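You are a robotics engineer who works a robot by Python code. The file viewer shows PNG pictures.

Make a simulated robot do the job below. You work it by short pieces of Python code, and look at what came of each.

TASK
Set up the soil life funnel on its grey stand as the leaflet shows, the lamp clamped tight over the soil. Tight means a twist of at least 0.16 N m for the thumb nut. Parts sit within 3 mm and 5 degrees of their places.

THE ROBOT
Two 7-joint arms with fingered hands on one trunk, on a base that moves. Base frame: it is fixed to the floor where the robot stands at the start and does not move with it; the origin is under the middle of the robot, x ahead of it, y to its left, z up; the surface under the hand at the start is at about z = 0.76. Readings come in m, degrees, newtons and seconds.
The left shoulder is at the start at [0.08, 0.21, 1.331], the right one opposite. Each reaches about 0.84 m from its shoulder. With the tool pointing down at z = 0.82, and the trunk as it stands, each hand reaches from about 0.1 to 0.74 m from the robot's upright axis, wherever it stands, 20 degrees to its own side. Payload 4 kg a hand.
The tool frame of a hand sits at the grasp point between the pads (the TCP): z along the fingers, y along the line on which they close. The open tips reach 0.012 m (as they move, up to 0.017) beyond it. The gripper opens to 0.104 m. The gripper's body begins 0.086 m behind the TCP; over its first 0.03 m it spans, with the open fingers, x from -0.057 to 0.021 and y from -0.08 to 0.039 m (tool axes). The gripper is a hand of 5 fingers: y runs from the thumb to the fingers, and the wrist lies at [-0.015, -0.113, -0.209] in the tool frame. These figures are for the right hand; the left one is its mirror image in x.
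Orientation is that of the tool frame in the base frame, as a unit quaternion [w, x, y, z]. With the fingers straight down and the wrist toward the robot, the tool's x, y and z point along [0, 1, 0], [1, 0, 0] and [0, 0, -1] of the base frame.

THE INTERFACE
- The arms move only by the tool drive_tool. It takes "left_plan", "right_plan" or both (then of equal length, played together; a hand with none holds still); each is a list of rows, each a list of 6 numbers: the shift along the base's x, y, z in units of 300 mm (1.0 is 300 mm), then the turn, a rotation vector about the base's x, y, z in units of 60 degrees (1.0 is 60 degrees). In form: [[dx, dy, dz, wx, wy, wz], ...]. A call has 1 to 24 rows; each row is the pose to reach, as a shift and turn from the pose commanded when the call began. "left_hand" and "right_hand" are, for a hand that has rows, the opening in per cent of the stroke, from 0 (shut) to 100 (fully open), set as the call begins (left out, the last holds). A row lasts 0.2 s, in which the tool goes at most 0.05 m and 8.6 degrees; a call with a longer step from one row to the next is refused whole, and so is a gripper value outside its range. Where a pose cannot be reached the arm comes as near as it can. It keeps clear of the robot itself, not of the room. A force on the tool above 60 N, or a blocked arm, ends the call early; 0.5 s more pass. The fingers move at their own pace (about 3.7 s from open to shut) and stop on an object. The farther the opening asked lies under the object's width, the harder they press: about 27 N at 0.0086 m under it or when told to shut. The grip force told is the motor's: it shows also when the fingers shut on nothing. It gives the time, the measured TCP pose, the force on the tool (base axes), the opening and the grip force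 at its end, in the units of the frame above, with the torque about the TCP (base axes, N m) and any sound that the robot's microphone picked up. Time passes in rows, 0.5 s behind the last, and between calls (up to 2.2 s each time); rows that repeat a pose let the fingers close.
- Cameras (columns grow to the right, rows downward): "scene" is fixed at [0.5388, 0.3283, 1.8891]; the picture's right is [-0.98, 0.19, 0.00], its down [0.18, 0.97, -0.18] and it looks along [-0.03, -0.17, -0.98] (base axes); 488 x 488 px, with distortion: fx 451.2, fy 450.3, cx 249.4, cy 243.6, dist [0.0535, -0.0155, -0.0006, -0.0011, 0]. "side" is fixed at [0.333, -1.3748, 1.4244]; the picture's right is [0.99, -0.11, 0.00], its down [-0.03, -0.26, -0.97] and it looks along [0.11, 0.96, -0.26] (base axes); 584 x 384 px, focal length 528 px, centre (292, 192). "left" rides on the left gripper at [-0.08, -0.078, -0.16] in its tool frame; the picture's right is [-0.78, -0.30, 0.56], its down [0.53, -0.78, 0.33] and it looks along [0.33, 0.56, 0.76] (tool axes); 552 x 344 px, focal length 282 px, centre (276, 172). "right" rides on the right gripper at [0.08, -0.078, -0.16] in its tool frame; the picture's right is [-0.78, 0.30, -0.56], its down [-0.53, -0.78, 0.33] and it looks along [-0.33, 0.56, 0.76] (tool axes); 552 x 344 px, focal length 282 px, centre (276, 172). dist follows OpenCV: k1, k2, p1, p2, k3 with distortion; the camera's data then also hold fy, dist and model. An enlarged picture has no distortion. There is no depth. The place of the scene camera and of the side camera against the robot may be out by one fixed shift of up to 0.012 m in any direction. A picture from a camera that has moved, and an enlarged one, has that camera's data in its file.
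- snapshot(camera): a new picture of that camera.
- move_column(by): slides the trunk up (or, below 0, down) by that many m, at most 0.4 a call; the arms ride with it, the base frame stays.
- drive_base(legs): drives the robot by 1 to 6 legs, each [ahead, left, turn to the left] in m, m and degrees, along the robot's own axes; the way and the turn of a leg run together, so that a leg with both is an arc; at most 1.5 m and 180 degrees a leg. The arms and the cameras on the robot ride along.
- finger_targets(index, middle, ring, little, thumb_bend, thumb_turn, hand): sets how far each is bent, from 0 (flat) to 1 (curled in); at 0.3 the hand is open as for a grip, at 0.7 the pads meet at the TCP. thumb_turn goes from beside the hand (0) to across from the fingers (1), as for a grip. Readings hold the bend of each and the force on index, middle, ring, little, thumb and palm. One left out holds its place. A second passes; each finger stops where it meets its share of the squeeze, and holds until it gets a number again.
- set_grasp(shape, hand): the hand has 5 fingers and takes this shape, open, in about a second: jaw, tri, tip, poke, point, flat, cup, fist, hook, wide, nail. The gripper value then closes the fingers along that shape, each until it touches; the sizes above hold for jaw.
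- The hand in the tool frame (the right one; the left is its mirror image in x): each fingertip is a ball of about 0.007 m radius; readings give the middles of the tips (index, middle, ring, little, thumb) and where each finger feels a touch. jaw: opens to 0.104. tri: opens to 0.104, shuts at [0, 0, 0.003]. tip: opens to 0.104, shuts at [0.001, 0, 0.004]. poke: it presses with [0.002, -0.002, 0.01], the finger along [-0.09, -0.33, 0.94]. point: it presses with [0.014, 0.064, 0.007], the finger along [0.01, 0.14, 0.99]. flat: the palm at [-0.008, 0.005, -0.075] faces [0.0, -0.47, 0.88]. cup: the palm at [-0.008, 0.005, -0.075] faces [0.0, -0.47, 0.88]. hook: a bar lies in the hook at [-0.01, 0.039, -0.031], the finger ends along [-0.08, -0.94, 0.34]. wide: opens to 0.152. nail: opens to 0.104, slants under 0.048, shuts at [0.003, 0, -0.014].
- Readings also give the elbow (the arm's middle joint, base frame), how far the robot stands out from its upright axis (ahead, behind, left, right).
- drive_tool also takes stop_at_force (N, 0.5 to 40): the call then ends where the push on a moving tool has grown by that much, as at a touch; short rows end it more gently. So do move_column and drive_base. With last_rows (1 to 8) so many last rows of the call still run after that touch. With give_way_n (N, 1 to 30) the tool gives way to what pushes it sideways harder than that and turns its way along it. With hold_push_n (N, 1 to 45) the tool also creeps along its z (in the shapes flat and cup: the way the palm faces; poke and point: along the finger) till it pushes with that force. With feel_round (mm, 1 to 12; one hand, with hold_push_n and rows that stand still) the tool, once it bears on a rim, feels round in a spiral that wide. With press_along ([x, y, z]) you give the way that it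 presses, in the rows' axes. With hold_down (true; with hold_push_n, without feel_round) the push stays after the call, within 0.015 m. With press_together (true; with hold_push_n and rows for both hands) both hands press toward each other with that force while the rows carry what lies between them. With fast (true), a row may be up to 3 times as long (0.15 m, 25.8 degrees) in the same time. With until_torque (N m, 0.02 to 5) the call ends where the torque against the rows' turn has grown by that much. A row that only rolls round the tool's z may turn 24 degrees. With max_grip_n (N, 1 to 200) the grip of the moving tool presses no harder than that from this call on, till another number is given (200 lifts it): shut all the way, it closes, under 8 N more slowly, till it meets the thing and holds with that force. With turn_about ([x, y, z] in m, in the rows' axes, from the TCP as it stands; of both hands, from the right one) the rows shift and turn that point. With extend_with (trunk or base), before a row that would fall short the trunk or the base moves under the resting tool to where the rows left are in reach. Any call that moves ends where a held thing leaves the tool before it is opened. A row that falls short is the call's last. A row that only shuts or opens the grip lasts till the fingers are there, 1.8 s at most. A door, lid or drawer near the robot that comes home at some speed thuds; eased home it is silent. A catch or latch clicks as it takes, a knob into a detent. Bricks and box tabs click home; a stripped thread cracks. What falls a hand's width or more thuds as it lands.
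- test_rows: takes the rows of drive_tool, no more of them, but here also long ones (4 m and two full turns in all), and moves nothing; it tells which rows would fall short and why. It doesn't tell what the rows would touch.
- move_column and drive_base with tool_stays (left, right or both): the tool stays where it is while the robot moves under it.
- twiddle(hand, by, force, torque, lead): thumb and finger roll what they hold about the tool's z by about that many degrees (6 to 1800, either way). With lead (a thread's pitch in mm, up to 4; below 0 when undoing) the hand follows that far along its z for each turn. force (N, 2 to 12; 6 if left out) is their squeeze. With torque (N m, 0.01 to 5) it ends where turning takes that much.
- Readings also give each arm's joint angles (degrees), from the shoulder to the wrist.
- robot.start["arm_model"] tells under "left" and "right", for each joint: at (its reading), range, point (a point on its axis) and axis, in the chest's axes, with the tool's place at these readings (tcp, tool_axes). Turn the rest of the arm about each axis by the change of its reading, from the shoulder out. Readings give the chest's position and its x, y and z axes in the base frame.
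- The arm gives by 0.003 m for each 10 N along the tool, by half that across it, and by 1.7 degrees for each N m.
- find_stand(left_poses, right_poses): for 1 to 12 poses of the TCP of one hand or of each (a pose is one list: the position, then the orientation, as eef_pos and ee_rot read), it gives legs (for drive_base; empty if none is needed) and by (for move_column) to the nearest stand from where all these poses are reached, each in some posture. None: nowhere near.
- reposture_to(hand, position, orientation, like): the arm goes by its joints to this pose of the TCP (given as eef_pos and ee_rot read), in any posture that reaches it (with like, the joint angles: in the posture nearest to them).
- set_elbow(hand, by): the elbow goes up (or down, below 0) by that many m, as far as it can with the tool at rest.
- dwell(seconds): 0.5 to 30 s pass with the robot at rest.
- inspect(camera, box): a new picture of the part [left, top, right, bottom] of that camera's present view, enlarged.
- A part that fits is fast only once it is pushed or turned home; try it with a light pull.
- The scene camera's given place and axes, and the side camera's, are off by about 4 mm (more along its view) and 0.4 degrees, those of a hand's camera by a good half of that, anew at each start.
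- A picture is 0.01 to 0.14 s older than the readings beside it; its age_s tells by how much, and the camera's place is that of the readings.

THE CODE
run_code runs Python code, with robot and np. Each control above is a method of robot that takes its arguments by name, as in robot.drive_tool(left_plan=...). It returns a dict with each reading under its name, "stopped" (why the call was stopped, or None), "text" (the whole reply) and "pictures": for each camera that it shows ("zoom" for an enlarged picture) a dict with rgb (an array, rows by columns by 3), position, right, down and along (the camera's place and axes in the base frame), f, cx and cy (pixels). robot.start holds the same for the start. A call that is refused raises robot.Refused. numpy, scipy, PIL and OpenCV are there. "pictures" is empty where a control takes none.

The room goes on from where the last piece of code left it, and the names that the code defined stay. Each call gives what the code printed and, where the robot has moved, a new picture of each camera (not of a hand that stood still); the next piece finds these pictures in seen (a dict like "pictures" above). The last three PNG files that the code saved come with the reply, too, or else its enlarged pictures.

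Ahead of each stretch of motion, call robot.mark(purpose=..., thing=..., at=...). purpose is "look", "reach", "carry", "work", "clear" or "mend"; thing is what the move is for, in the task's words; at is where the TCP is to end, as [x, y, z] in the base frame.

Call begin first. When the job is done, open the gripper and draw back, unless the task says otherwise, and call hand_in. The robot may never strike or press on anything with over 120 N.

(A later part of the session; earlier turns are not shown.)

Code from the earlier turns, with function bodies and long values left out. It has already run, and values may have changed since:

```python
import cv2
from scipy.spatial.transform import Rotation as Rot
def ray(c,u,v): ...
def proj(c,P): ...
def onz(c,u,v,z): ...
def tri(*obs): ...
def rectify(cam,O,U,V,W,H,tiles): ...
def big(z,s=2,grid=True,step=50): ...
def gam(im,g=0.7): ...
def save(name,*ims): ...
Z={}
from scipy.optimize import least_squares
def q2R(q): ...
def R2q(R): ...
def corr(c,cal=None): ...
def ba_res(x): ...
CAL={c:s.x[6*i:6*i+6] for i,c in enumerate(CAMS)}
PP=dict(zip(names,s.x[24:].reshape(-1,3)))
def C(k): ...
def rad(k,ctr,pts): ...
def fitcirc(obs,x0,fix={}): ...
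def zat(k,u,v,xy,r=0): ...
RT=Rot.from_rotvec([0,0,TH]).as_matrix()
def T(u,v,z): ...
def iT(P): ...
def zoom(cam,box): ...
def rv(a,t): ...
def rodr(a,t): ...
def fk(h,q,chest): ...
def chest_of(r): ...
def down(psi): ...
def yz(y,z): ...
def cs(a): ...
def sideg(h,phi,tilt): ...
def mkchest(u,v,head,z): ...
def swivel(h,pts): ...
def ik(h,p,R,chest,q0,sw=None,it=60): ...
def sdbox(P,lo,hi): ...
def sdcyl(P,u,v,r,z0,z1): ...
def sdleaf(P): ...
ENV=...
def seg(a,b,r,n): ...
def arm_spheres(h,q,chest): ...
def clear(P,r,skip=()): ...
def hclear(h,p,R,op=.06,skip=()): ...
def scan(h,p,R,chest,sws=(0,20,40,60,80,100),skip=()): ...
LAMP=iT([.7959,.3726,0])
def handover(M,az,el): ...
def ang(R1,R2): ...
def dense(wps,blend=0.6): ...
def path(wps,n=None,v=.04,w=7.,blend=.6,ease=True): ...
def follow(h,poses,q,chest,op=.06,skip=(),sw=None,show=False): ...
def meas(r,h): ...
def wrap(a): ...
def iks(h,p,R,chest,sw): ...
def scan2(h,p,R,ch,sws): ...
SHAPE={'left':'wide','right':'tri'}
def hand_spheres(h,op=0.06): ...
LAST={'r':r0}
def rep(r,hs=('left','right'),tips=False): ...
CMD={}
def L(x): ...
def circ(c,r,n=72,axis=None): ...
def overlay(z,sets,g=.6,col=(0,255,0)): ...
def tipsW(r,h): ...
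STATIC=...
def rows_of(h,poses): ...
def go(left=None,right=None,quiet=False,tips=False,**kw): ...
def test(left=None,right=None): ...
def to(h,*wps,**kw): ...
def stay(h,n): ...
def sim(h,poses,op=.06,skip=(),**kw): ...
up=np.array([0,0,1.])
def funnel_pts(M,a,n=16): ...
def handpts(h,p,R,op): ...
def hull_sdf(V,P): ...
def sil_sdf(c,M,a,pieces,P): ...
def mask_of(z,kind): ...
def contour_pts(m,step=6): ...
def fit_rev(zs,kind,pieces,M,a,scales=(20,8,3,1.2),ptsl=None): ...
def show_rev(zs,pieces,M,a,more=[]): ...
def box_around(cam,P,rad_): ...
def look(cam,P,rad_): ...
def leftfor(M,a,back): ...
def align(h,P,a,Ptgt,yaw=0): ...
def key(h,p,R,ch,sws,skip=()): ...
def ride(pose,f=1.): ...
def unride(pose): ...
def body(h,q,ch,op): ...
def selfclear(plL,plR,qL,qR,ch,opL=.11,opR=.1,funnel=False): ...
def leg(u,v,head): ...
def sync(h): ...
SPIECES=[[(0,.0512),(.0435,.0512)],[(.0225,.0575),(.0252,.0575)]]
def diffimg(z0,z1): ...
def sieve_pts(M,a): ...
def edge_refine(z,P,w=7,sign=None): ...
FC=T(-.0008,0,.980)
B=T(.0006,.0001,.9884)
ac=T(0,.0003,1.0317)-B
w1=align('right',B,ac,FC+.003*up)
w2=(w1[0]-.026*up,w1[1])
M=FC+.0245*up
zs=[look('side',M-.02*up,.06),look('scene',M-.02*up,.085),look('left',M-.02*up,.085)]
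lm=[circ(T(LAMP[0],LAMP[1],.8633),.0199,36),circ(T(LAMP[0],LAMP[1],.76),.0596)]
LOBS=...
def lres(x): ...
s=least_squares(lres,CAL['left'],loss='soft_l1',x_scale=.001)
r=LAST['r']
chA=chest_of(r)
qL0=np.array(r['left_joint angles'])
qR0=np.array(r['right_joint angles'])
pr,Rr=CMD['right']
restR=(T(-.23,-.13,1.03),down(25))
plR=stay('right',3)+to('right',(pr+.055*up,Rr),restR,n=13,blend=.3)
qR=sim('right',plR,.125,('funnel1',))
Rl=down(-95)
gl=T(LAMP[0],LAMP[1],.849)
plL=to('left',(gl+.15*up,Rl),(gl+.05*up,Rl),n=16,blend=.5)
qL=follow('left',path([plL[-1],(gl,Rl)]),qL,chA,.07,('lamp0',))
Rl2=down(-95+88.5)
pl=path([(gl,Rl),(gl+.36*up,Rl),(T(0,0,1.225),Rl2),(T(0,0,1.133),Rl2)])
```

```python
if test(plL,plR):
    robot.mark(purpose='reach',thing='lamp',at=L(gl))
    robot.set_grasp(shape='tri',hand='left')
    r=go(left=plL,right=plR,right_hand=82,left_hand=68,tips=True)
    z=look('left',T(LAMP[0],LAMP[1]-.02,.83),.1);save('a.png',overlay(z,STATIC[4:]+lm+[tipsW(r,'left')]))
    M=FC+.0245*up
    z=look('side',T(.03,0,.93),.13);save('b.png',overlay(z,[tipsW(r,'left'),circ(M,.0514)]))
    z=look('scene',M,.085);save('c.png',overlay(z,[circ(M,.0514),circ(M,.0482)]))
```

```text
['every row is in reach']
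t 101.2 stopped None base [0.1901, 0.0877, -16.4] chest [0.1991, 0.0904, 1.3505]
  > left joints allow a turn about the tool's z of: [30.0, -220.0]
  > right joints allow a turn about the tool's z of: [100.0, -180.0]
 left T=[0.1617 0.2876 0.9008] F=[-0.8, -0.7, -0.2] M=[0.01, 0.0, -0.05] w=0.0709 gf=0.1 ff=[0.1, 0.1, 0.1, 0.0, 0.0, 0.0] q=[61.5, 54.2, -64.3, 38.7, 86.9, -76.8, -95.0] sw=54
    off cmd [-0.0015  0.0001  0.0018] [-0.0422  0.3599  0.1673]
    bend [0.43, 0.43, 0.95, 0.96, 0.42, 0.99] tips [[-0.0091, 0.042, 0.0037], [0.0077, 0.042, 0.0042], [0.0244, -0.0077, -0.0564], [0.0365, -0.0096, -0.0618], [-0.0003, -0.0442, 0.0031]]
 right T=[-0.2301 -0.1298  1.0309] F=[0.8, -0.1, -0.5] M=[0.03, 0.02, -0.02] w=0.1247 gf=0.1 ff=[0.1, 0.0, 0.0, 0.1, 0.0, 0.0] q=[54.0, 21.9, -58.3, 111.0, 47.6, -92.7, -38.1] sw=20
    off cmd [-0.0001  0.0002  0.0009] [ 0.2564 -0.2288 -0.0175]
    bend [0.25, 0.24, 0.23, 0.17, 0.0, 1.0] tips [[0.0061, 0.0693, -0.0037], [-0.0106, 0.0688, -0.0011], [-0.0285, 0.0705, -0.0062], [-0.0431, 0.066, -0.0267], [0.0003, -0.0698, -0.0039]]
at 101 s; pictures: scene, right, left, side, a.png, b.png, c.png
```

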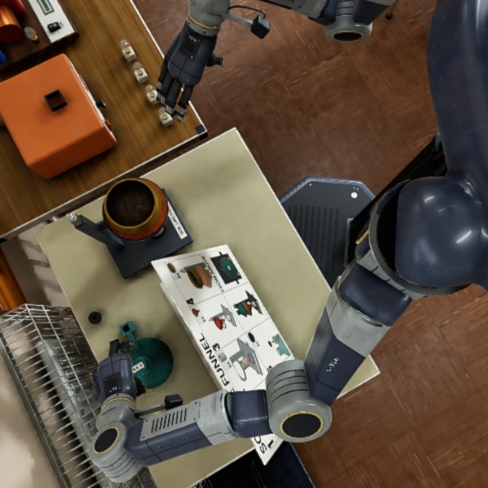

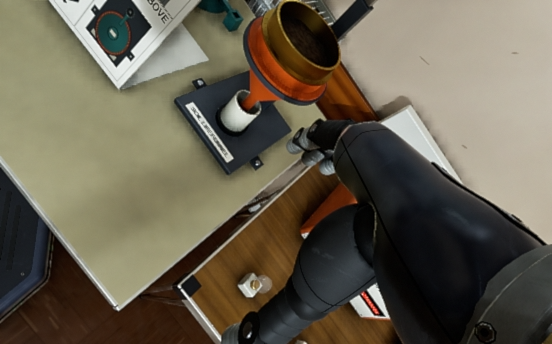

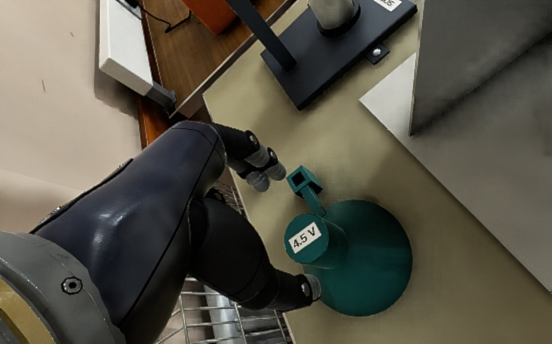

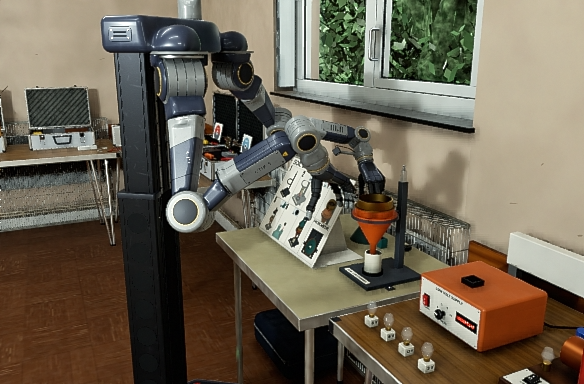

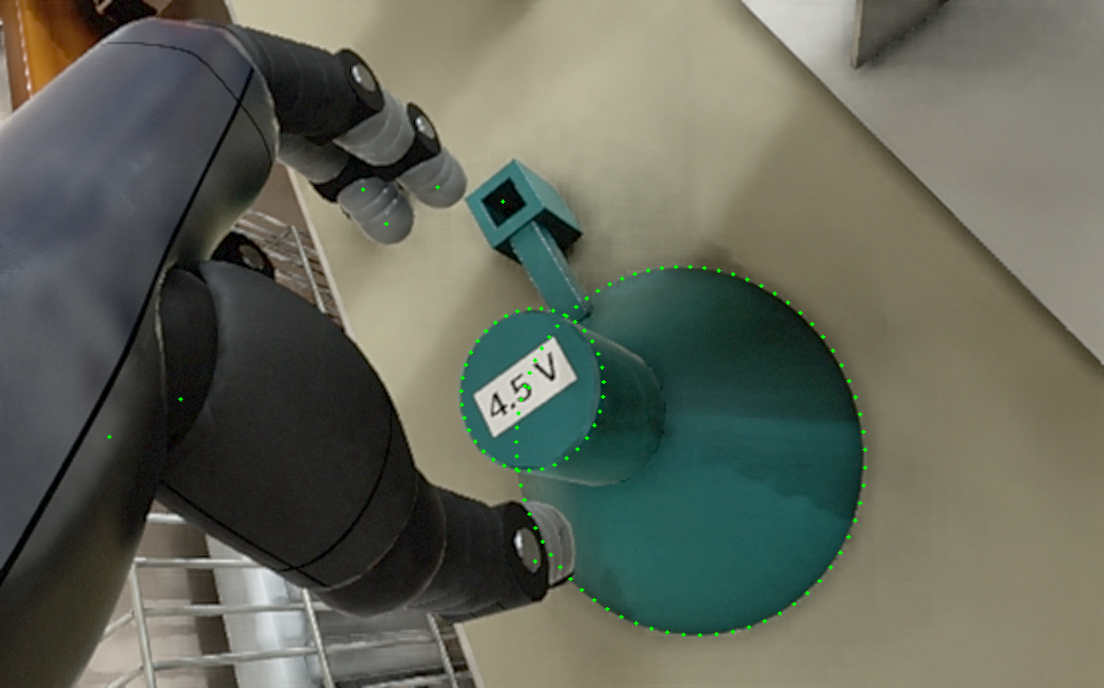

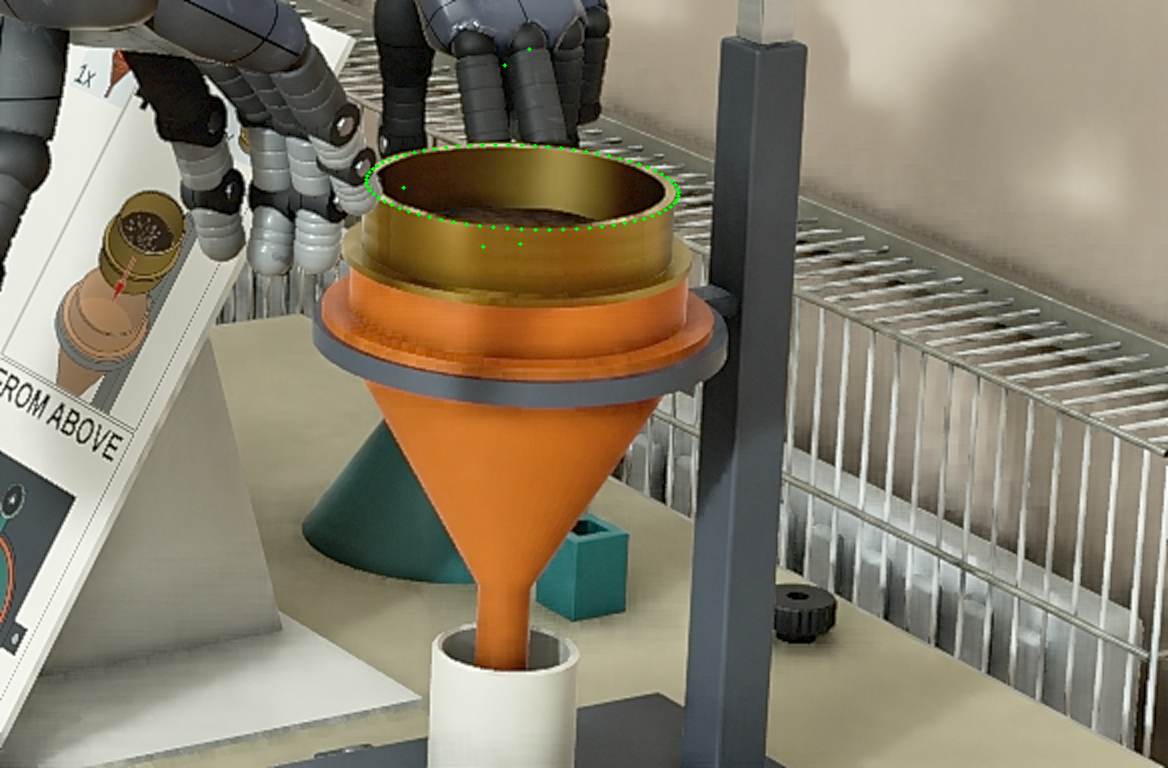

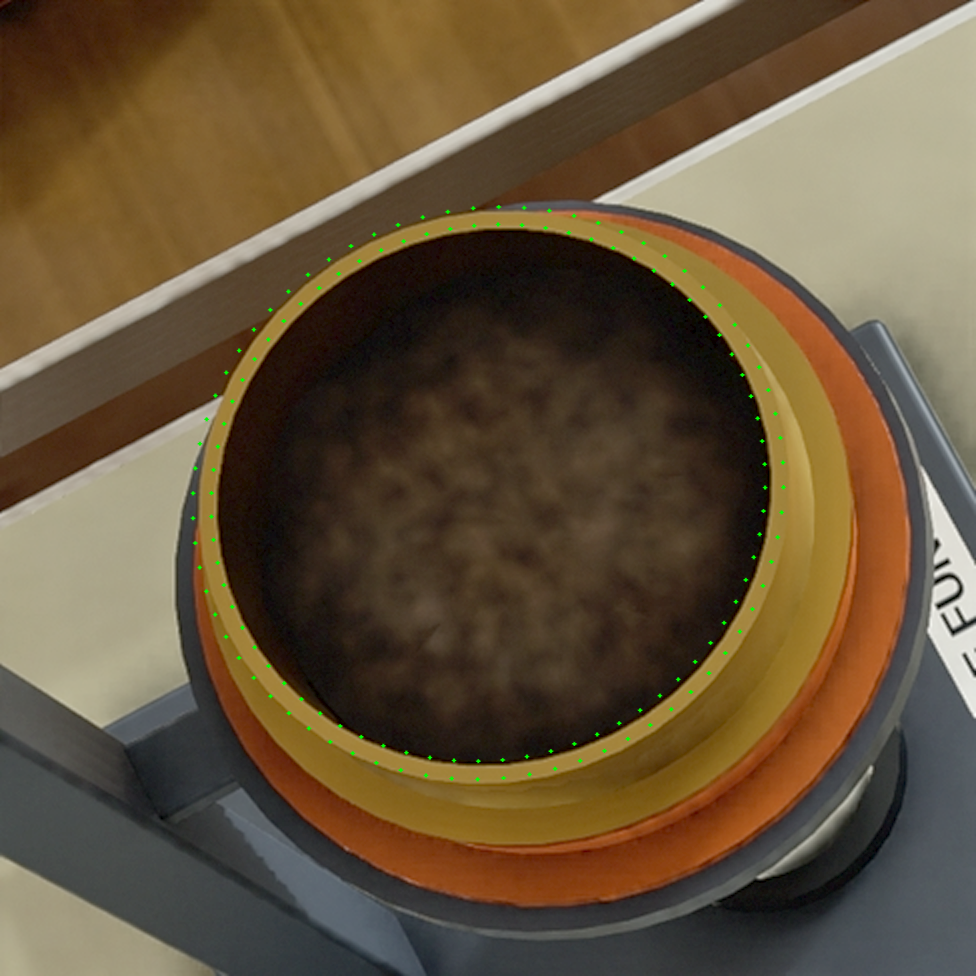

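```python
sync('left')
r=go(left=to('left',(gl,Rl),n=5),left_hand=60,tips=True)
z=look('left',T(LAMP[0],LAMP[1]-.02,.83),.09);save('a.png',overlay(z,STATIC[4:]+lm+[tipsW(r,'left')]))
z=look('scene',T(LAMP[0],LAMP[1]-.02,.83),.1);save('b.png',overlay(z,STATIC[4:]+lm+[tipsW(r,'left')]))
```

```text
sync left [-0.0015  0.0001  0.0018] [-0.0025 -0.0009  0.0012]
t 102.6 stopped None base [0.1901, 0.0877, -16.4] chest [0.1992, 0.0903, 1.3505]
  > left joints allow a turn about the tool's z of: [10.0, -200.0]
 left T=[0.1644 0.2855 0.8476] F=[-0.4, -1.3, -0.5] M=[-0.01, -0.01, 0.0] w=0.0622 gf=0.0 ff=[0.0, 0.1, 0.0, 0.0, 0.0, 0.1] q=[53.9, 53.2, -60.8, 23.5, 88.7, -72.7, -105.4] sw=54
    off cmd [ 0.0012 -0.002  -0.0014] [-0.1544  0.3832  0.1673]
    bend [0.46, 0.46, 0.95, 0.96, 0.46, 0.99] tips [[-0.0075, 0.0378, 0.0034], [0.0081, 0.0381, 0.0042], [0.0246, -0.0069, -0.055], [0.0352, -0.0081, -0.0616], [-0.0004, -0.0403, 0.0037]]
at 103 s; pictures: scene, left, side, a.png, b.png
```

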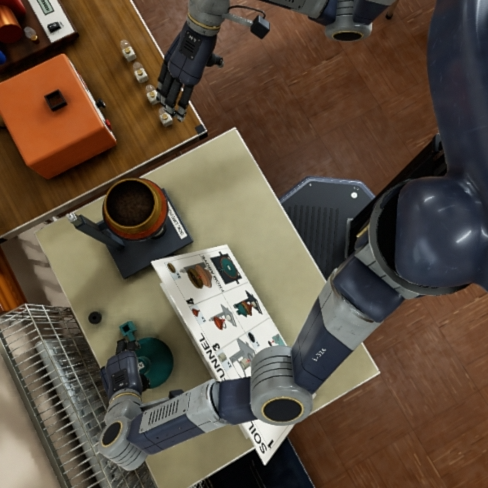

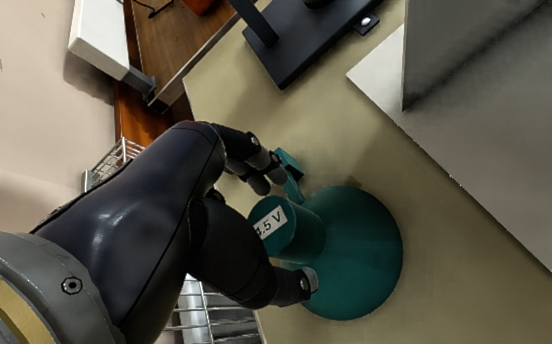

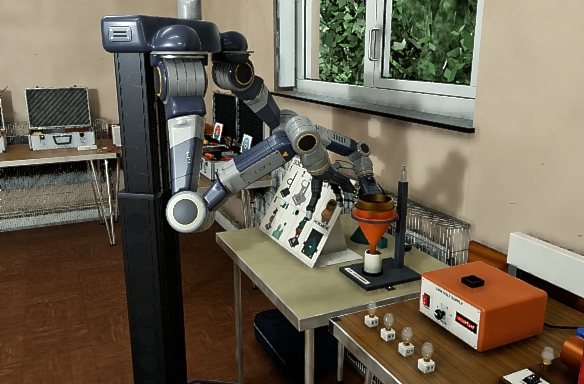

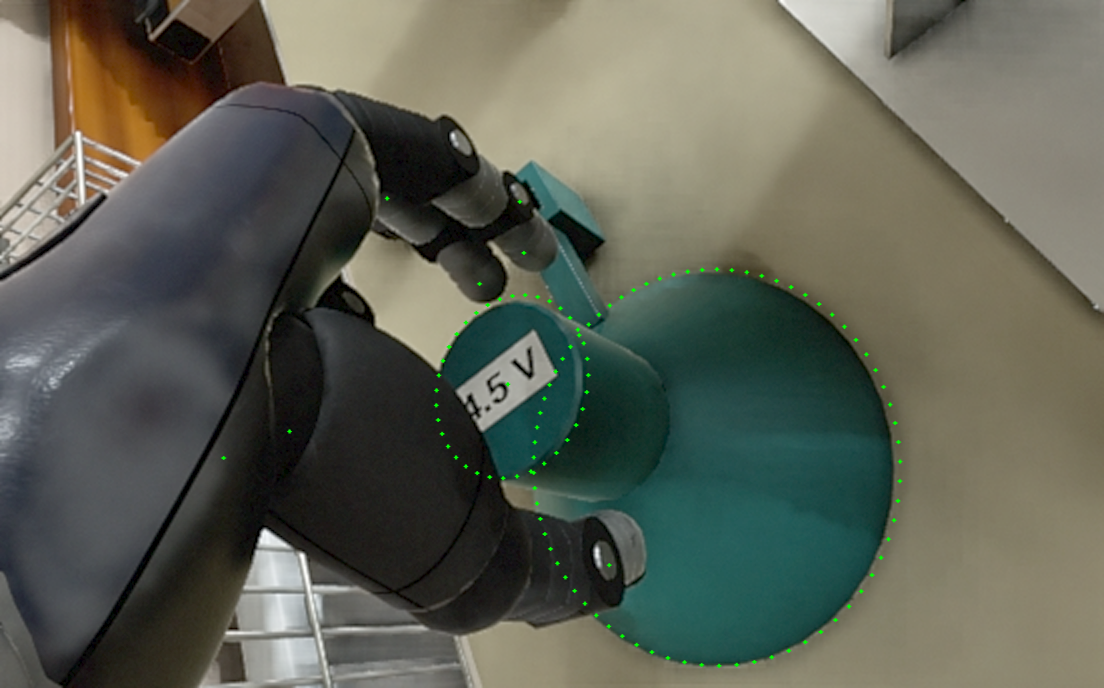

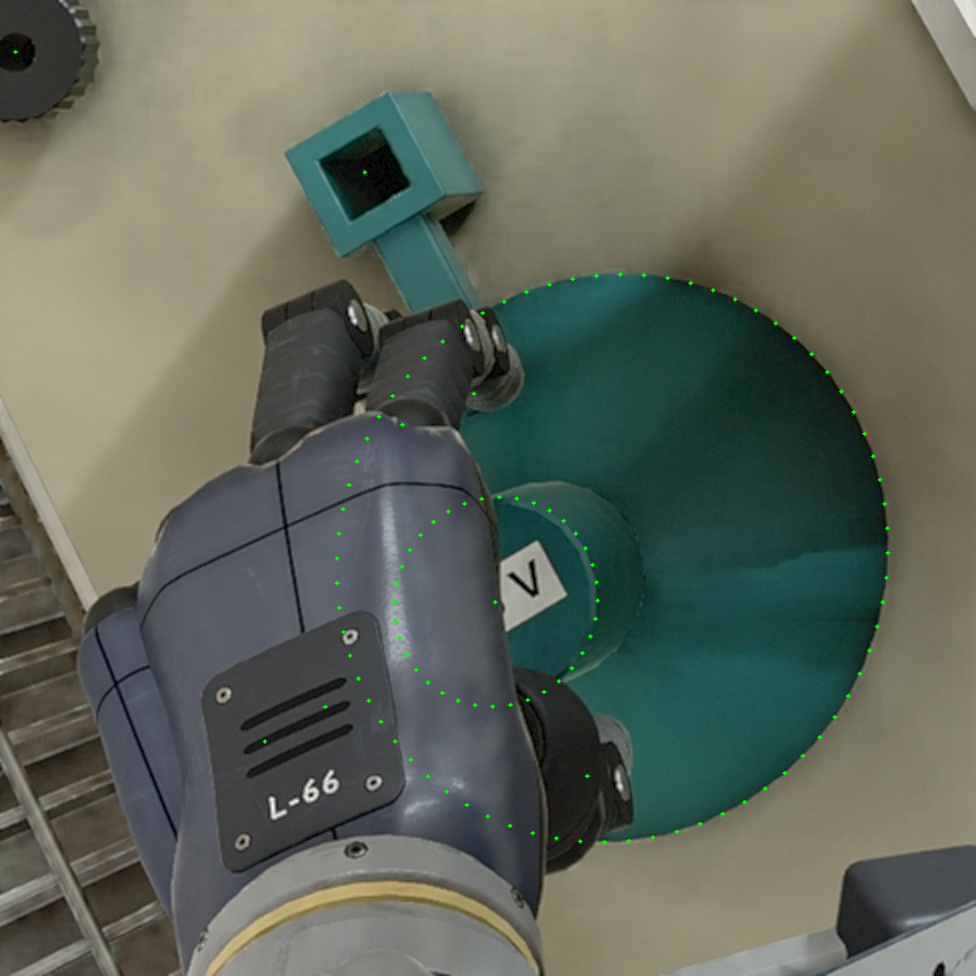

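```python
gl2=gl+RT@np.array([-.0007,.001,0])
r=go(left=[(gl2,Rl)]*8,left_hand=15,max_grip_n=20,tips=True)
Z['lref']=zoom('left',[180,120,460,294])
robot.mark(purpose='carry',thing='lamp',at=L(T(0,0,1.132)))
pl=to('left',(gl2+.014*up,Rl),n=3,ease=False)
r=go(left=pl+[pl[-1]]*2,tips=True)
Z['lref2']=zoom('left',[180,120,460,294]);save('a.png',diffimg(Z['lref'],Z['lref2']))
Z['sc14']=look('scene',T(LAMP[0],LAMP[1]-.03,.8),.09);save('b.png',gam(big(Z['sc14']),.6))
Z['sd14']=look('side',T(LAMP[0],LAMP[1]-.04,.79),.06);save('c.png',gam(big(Z['sd14']),.6))
```

```text
t 104.4 stopped None base [0.1901, 0.0877, -16.4] chest [0.1993, 0.0905, 1.3505]
  > left_mean force: [-0.08, -0.26, 0.2]
  > left_touch: [[-0.0071, 0.0175, 0.0037], [0.0079, 0.0195, 0.0037], -, -, [0.0008, -0.0201, 0.0029]]
  > right_mean force: [0.04, 0.14, 0.13]
  > left joints allow a turn about the tool's z of: [10.0, -200.0]
 left T=[0.1644 0.2876 0.8455] F=[0.5, -0.5, 0.1] M=[0.0, -0.01, 0.0] w=0.0318 gf=19.3 ff=[8.6, 9.9, 0.1, 0.1, 18.3, 0.0] q=[54.2, 53.1, -60.9, 23.8, 88.5, -72.8, -105.4] sw=54
    off cmd [ 0.002  -0.0009 -0.0035] [-0.0422  0.3599  0.1673]
    bend [0.59, 0.58, 1.0, 1.0, 0.56, 1.0] tips [[-0.0097, 0.022, 0.0046], [0.0096, 0.023, 0.0029], [0.0253, -0.0075, -0.0631], [0.0364, -0.0077, -0.0689], [-0.0007, -0.0253, 0.0033]]
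t 105.5 stopped None base [0.1901, 0.0877, -16.4] chest [0.1994, 0.0906, 1.3505]
  > left_mean force: [-0.1, -0.01, -1.47]
  > left_touch: [[-0.0064, 0.0181, 0.0042], [0.0087, 0.0195, 0.0028], -, -, [0.001, -0.0207, 0.0025]]
  > right_mean force: [-0.04, 0.28, 0.08]
  > left joints allow a turn about the tool's z of: [10.0, -210.0]
 left T=[0.1645 0.288  0.8613] F=[0.6, -0.8, -0.9] M=[0.02, -0.04, -0.03] w=0.0316 gf=20.1 ff=[8.5, 9.8, 0.1, 0.0, 18.3, 0.0] q=[56.2, 53.2, -61.3, 28.1, 87.3, -74.0, -102.3] sw=54
    off cmd [ 0.002  -0.0005 -0.0017] [-0.0422  0.3599  0.1673]
    bend [0.59, 0.58, 1.0, 1.0, 0.56, 1.0] tips [[-0.0097, 0.022, 0.0046], [0.0096, 0.023, 0.0029], [0.025, -0.0045, -0.0653], [0.0372, -0.0046, -0.0694], [-0.0007, -0.0253, 0.0033]]
at 106 s; pictures: scene, left, side, a.png, b.png, c.png
```

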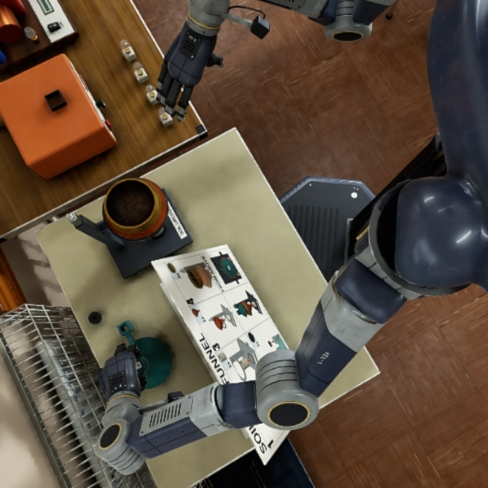

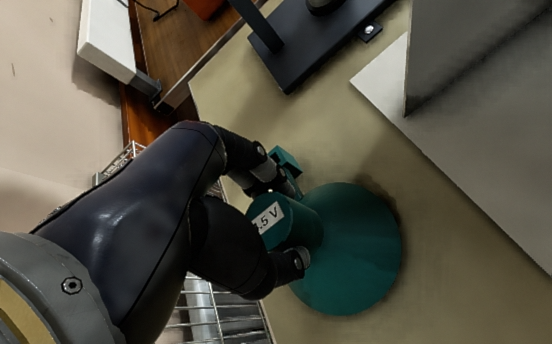

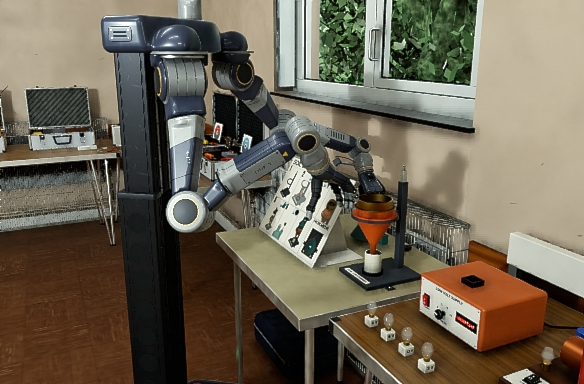

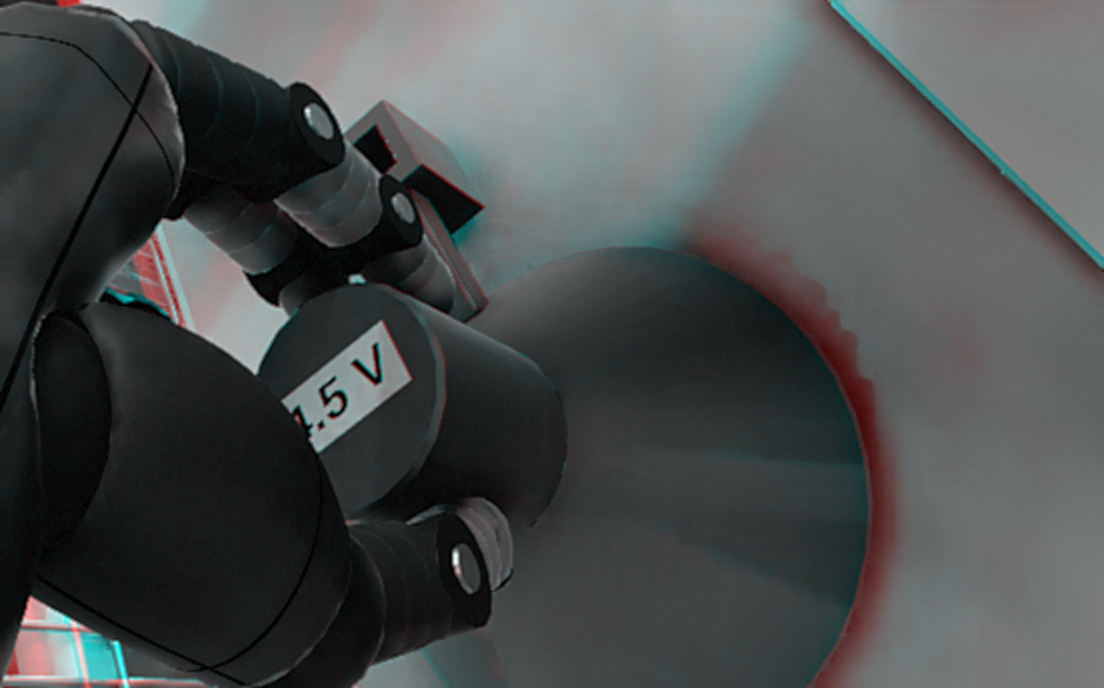

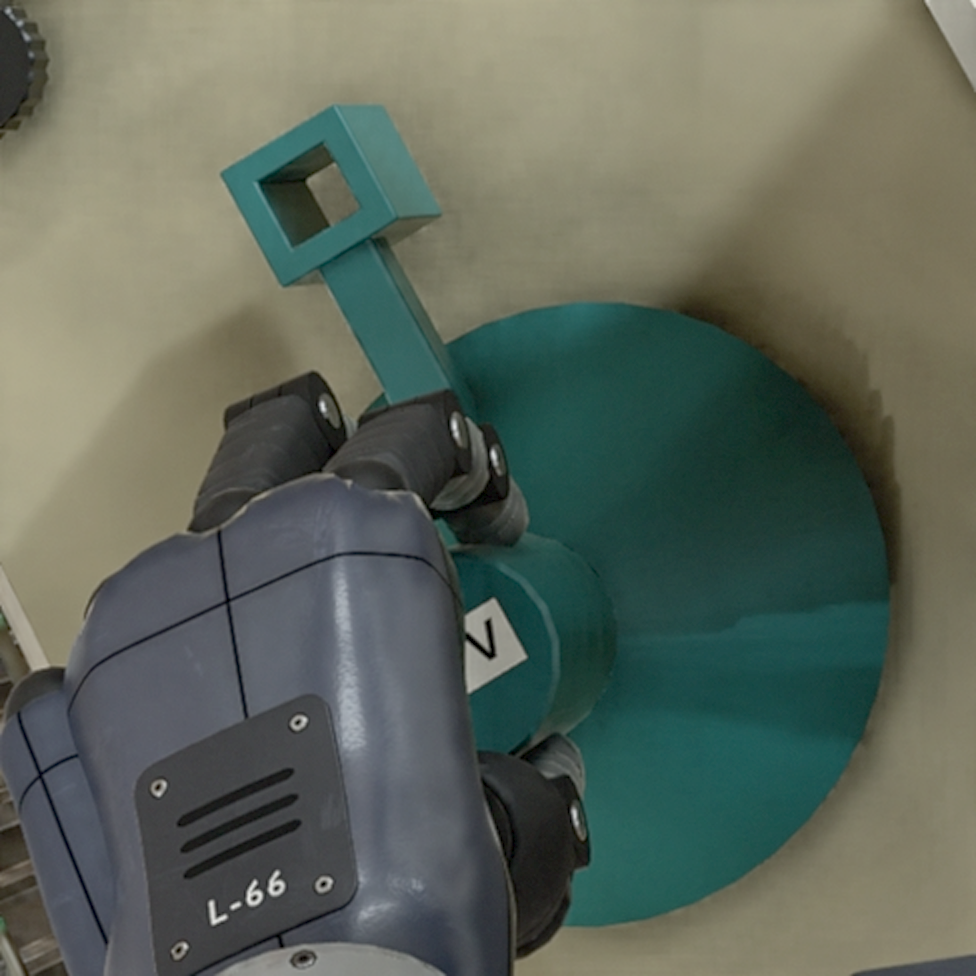

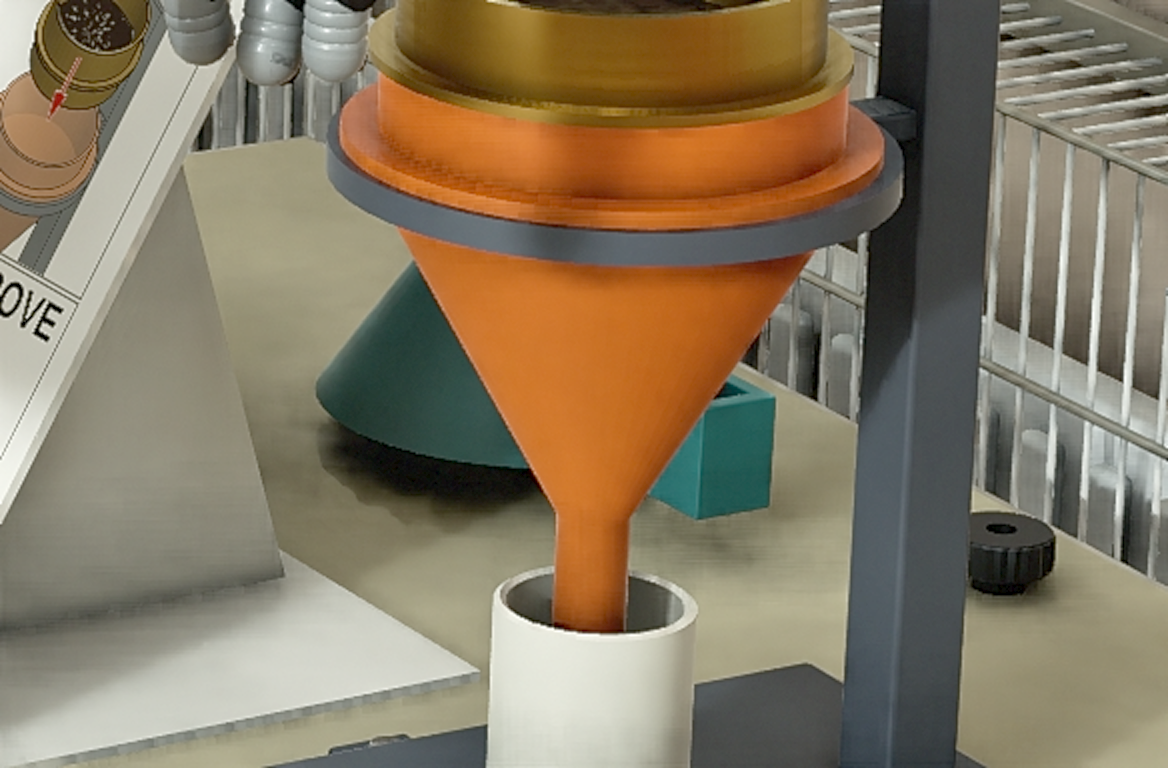

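```python
def boxpts(x0,x1,y0,y1,z0,z1): return np.array([[x,y,z] for x in(x0,x1) for y in(y0,y1) for z in(z0,z1)])
HO,HI,HS=.0126,.0073,.0338
LPIECES=[boxpts(-HO,HO,-HO,HO,0,HS),np.vstack([circ([-.0952,0,0],.0596),circ([-.0952,0,.066],.02)]),np.vstack([circ([-.0952,0,.066],.02),circ([-.0952,0,.1028],.02)]),boxpts(-.06,-HO,-.0055,.0055,.02,.031)]
def fit_lamp(zs,O,Rm,pts=(),scales=(8,3,1.2)):
    cs_=[corr(z) for z in zs];Ps=[contour_pts(mask_of(z,'teal'),5) for z in zs]
    def sdf(c,O,Rm,P): return np.min([hull_sdf(proj(c,pc@Rm.T+O),P) for pc in LPIECES],0)
    for sc_ in scales:
        un=lambda x:(O+x[:3],Rot.from_rotvec(x[3:]*10).as_matrix()@Rm)
        sel=[P[np.abs(sdf(c,O,Rm,P))<2.5*sc_] for c,P in zip(cs_,Ps)]
        def f(x):
            o,R_=un(x)
            return np.concatenate([sdf(c,o,R_,P) for c,P in zip(cs_,sel)]+[np.tile(proj(corr(z),o+R_@np.array(q))-[u/2,v/2],6) for z,q,u,v in pts])
        s=least_squares(f,np.zeros(6),loss='cauchy',f_scale=sc_/2,x_scale=1e-3,max_nfev=25);O,Rm=un(s.x)
    print('lamp n',[len(p) for p in sel],'rms',np.sqrt(np.mean(s.fun**2)).round(2),'O',iT(O),'rot',np.degrees(Rot.from_matrix(RT.T@Rm).as_euler('xyz')))
    if len(pts):print([np.round(proj(corr(z),O+Rm@np.array(q))*2-[u,v],1).tolist() for z,q,u,v in pts])
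    return O,Rm
def lamp_pts(O,Rm): return np.vstack(LPIECES+[boxpts(-HI,HI,-HI,HI,0,HS)])@Rm.T+O
O=np.array([.8284,.2832,.776]);Rm=Rot.from_rotvec([0,0,np.radians(-70)]).as_matrix()
z=Z['sc14']
pts=[(z,[HI,HI,HS],257,181),(z,[HI,-HI,HS],323,142),(z,[-HI,-HI,HS],359,208),(z,[-HI,HI,HS],292,248),(z,[-HO,-HO,0],442,213)]
O,Rm=fit_lamp([Z['sc14'],Z['sd14']],O,Rm,pts)
p,R=meas(r,'left');Ot,Rmt=(O-p)@R,R.T@Rm;print(Ot)
save('a.png',overlay(Z['sc14'],[lamp_pts(O,Rm)]));save('b.png',overlay(Z['lref2'],[lamp_pts(O,Rm)]))
PEG=[('sc_top',[-1,-1,1],259,320),('sc_top',[-1,1,1],302,403),('sc_top',[1,1,1],210,453),('sc_top',[-1,1,0],388,457),('sc_top',[1,1,0],302,502),
('sd_top',[-1,1,1],768,124),('sd_top',[-1,-1,1],800,132),('sd_top',[1,-1,1],843,128),('sd_top',[-1,1,0],762,247),('sd_top',[-1,-1,0],793,257),('sd_top',[1,-1,0],837,252)]
def pres(x):
    Rz=RT@Rot.from_rotvec([0,0,x[2]]).as_matrix()
    return np.concatenate([proj(C(k),T(x[0],x[1],x[5] if s_[2] else x[4])+Rz@np.array([s_[0]*x[3],s_[1]*x[3],0]))*2-[u,v] for k,s_,u,v in PEG])
s=least_squares(pres,[.095,0,0,.0065,1.044,1.077],x_scale=.001);print('peg',s.x,np.degrees(s.x[2]),np.round(s.fun,1))
```

```text
lamp n [300, 99] rms 0.77 O [0.1663 0.1904 0.7744] rot [ -0.7263  -0.5946 -88.1382]
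[[0.1, 0.8], [0.4, 0.4], [0.4, 0.3], [0.9, -0.2], [-0.5, -0.4]]
[0.0105 0.097  0.087 ]
peg [0.0952 0.001  0.0106 0.0066 1.045  1.0767] 0.6059302419248731 [-2.4 -1.2 -1.6  0.7 -0.  -0.8  0.3 -0.5 -0.8  1.3 -1.  -0.3 -1.   2.4
 -1.2  1.3 -1.9 -0.9 -1.1  0.6 -2.5  0.1]
at 106 s; pictures: a.png, b.png
```

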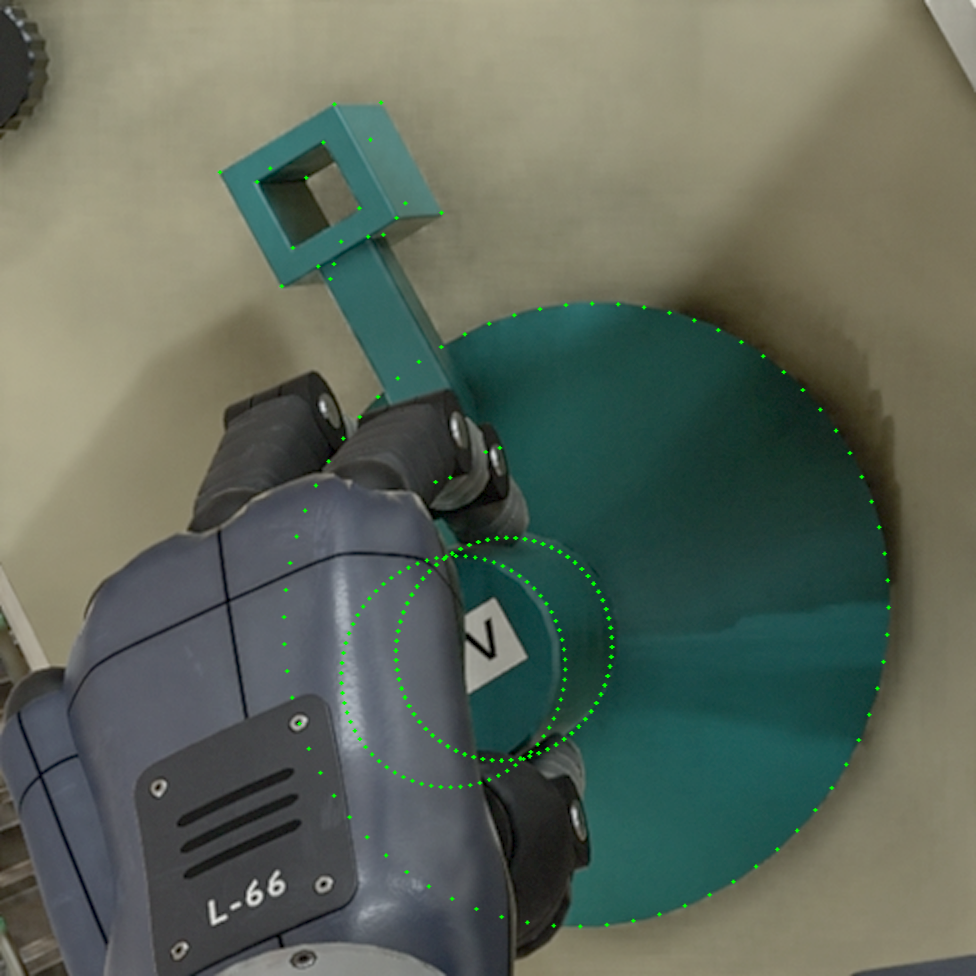

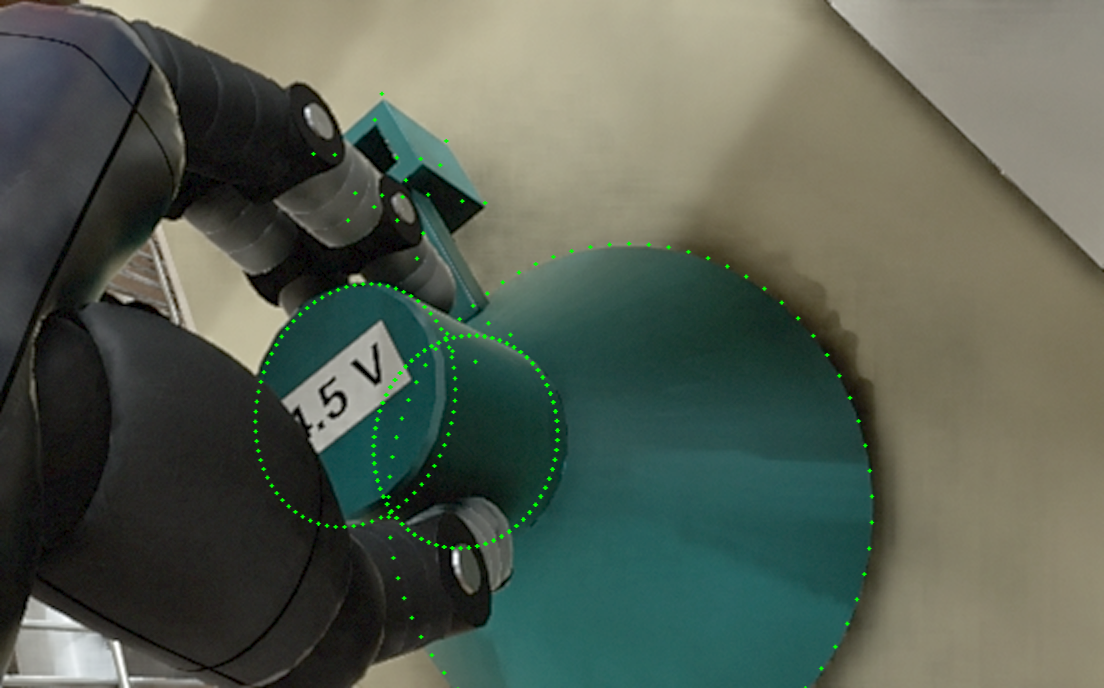

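```python
PEGC=T(.0952,.001,0);RPEG=RT@rv([0,0,1],.4)
del ENV['lamp0']
def obj_to(h,O,Rm,O2,Rm2):
    p,R=CMD[h];dR=Rm2@Rm.T;return O2+dR@(p-O),dR@R
sync('left')
w3=obj_to('left',O,Rm,PEGC+1.102*up,RPEG);w2=(w3[0]+.03*up,w3[1])
w1=(T(.155,.27,1.20),down(-88))
pl=to('left',w1,w2,w3,n=24,blend=.7);sim('left',pl,.04)
print([clear(lamp_pts(p_+R_@Ot,R_@Rmt),0) for p_,R_ in pl])
print(max(np.linalg.norm(a_[0]-b_[0]) for a_,b_ in zip(pl,pl[1:])),max(ang(a_[1],b_[1]) for a_,b_ in zip(pl,pl[1:])))
if test(left=pl):
    r=go(left=pl,tips=True)
    p,R=meas(r,'left');O,Rm=p+R@Ot,R@Rmt
    zs=[look('scene',T(.03,0,1.12),.1),look('side',T(.025,0,1.135),.07)]
    O,Rm=fit_lamp(zs,O,Rm)
    for n,z in zip('ab',zs):save(n+'.png',overlay(z,[lamp_pts(O,Rm)]))
```

```text
sync left [ 0.002  -0.0005 -0.0017] [-0.0002 -0.0013 -0.0012]
  left n=24 q=[24, 84, -74, 96, 47, -109, 86] sw=74 err=0.0001 dq=12 arm=('leaflet', 0.057) hand=('leaflet', 0.042) minq2=54 minq6=75 elbow=[-0.0143  0.2954  1.312 ]
[('table', 0.025), ('table', 0.049), ('leaflet', 0.051), ('leaflet', 0.05), ('leaflet', 0.05), ('leaflet', 0.059), ('leaflet', 0.083), ('leaflet', 0.078), ('leaflet', 0.084), ('leaflet', 0.1), ('leaflet', 0.106), ('leaflet', 0.103), ('leaflet', 0.098), ('post', 0.094), ('post', 0.082), ('post', 0.072), ('post', 0.058), ('post', 0.045), ('post', 0.037), ('post', 0.035), ('post', 0.035), ('post', 0.032), ('post', 0.019), ('post', 0.008)]
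0.03576380530833311 6.258665926891847
['every row is in reach']
t 111.5 stopped None base [0.1901, 0.0877, -16.4] chest [0.2005, 0.0905, 1.349]
  > left_touch: [[-0.0061, 0.0177, 0.0033], [0.0073, 0.0191, 0.0032], -, -, [-0.0004, -0.0204, 0.003]]
  > left joints allow a turn about the tool's z of: [180.0, -100.0]
 left T=[-0.0002 -0.0003  1.1895] F=[0.4, 0.7, -1.8] M=[-0.02, 0.02, -0.03] w=0.0315 gf=20.2 ff=[8.5, 9.8, 0.1, 0.0, 18.2, 0.0] q=[25.2, 92.9, -81.6, 96.0, 57.2, -102.6, 93.0] sw=87
    off cmd [ 0.0009  0.0003 -0.0007] [-0.1332  0.1812  0.211 ]
    bend [0.59, 0.58, 1.0, 1.0, 0.56, 1.0] tips [[-0.0084, 0.0215, 0.0036], [0.0091, 0.0233, 0.0039], [0.0246, -0.004, -0.065], [0.0372, -0.0046, -0.0694], [-0.0002, -0.0246, 0.0029]]
lamp n [220, 289] rms 1.49 O [ 0.0917 -0.0009  1.0989] rot [-1.075   1.7552 -0.8358]
at 112 s; pictures: scene, left, side, a.png, b.png
```

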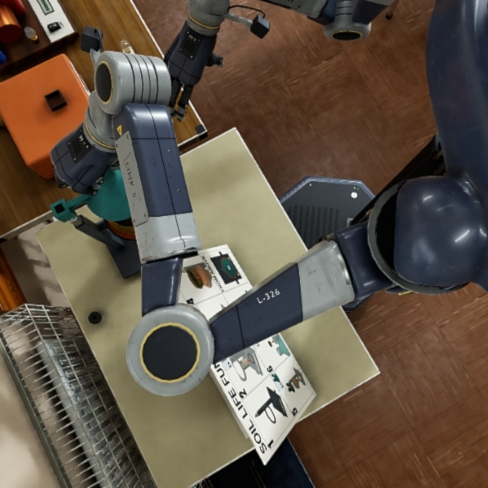

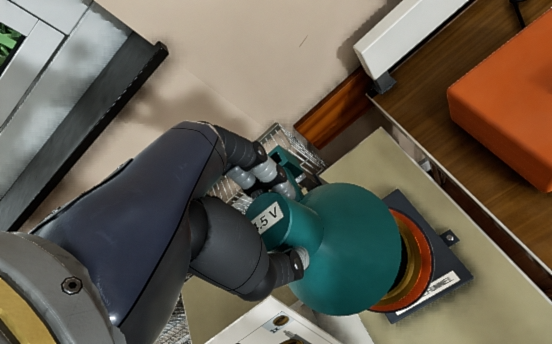

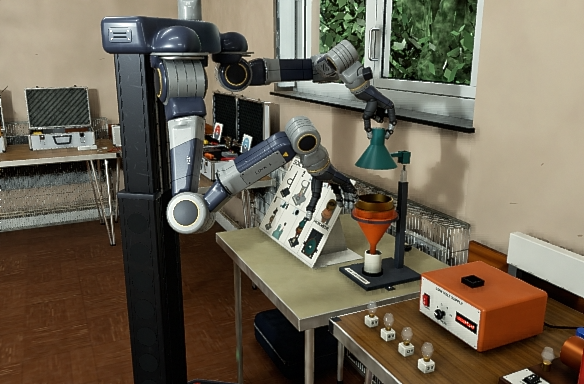

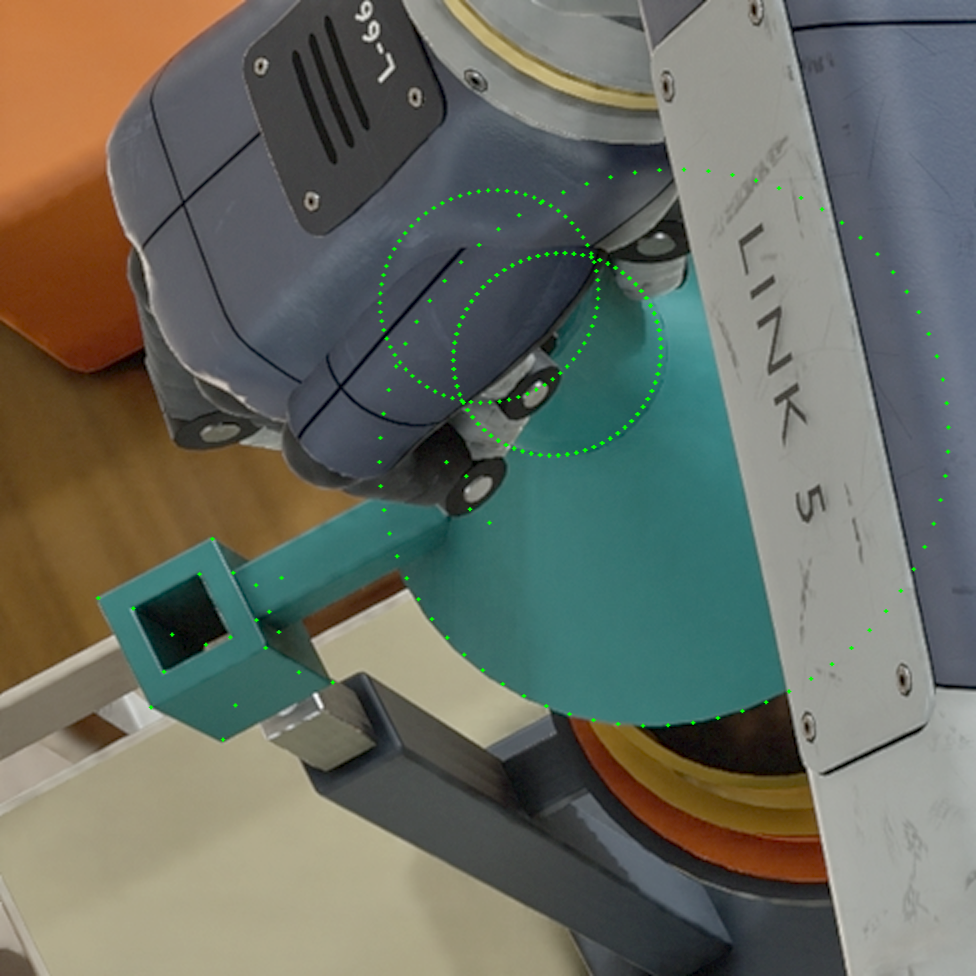

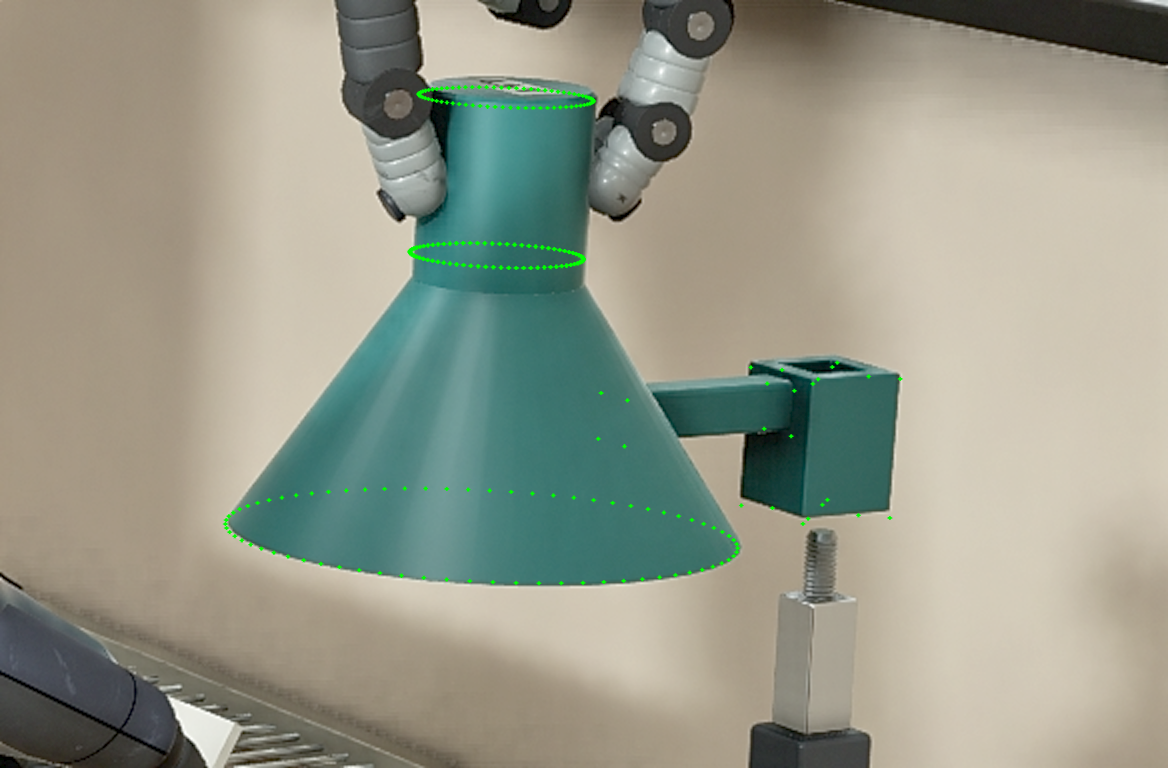

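```python
LPIECES=[boxpts(-HO,HO,-HO,HO,0,HS),np.vstack([circ([-.0952,0,0],.0596),circ([-.0952,0,.060],.0198)]),np.vstack([circ([-.0952,0,.060],.0198),circ([-.0952,0,.1025],.0198),circ([-.0952,0,.1038],.0186)]),boxpts(-.05,-HO,-.0055,.0055,.021,.032)]
O,Rm=fit_lamp(zs,O,Rm,scales=(6,3,1.2))
zc=[look('scene',PEGC+1.105*up,.03),look('side',PEGC+1.10*up,.03)]
O,Rm=fit_lamp(zs+zc,O,Rm,scales=(3,1.2))
pegp=boxpts(-.0067,.0067,-.0067,.0067,1.045,1.0767)@RPEG.T+PEGC
def crop(z,sets,P,s=2,w=170,g=.6):
    c=corr(z);q=(proj(c,P)*2).astype(int);im=gam(big(z),g);x0,y0=max(q[0]-w,0),max(q[1]-w,0)
    im=cv2.resize(im[y0:y0+2*w,x0:x0+2*w],None,fx=s,fy=s,interpolation=cv2.INTER_CUBIC)
    for S_ in sets:
        for p_ in (proj(c,np.atleast_2d(S_))*2-[x0,y0])*s-.5:
            if np.all(np.abs(p_)<5000):cv2.circle(im,(int(round(p_[0]*16)),int(round(p_[1]*16))),28,(255,0,0),-1,cv2.LINE_AA,4)
    return im
save('a.png',*[crop(z,[lamp_pts(O,Rm),pegp],PEGC+1.10*up) for z in zc]);save('b.png',overlay(zs[1],[lamp_pts(O,Rm)]))
```

```text
lamp n [218, 337] rms 1.09 O [ 0.092  -0.0015  1.0978] rot [-1.9118  1.9616 -0.9063]
lamp n [220, 341, 248, 309] rms 1.13 O [ 0.0921 -0.0014  1.098 ] rot [-1.78    1.8974 -0.8831]
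at 112 s; pictures: a.png, b.png
```

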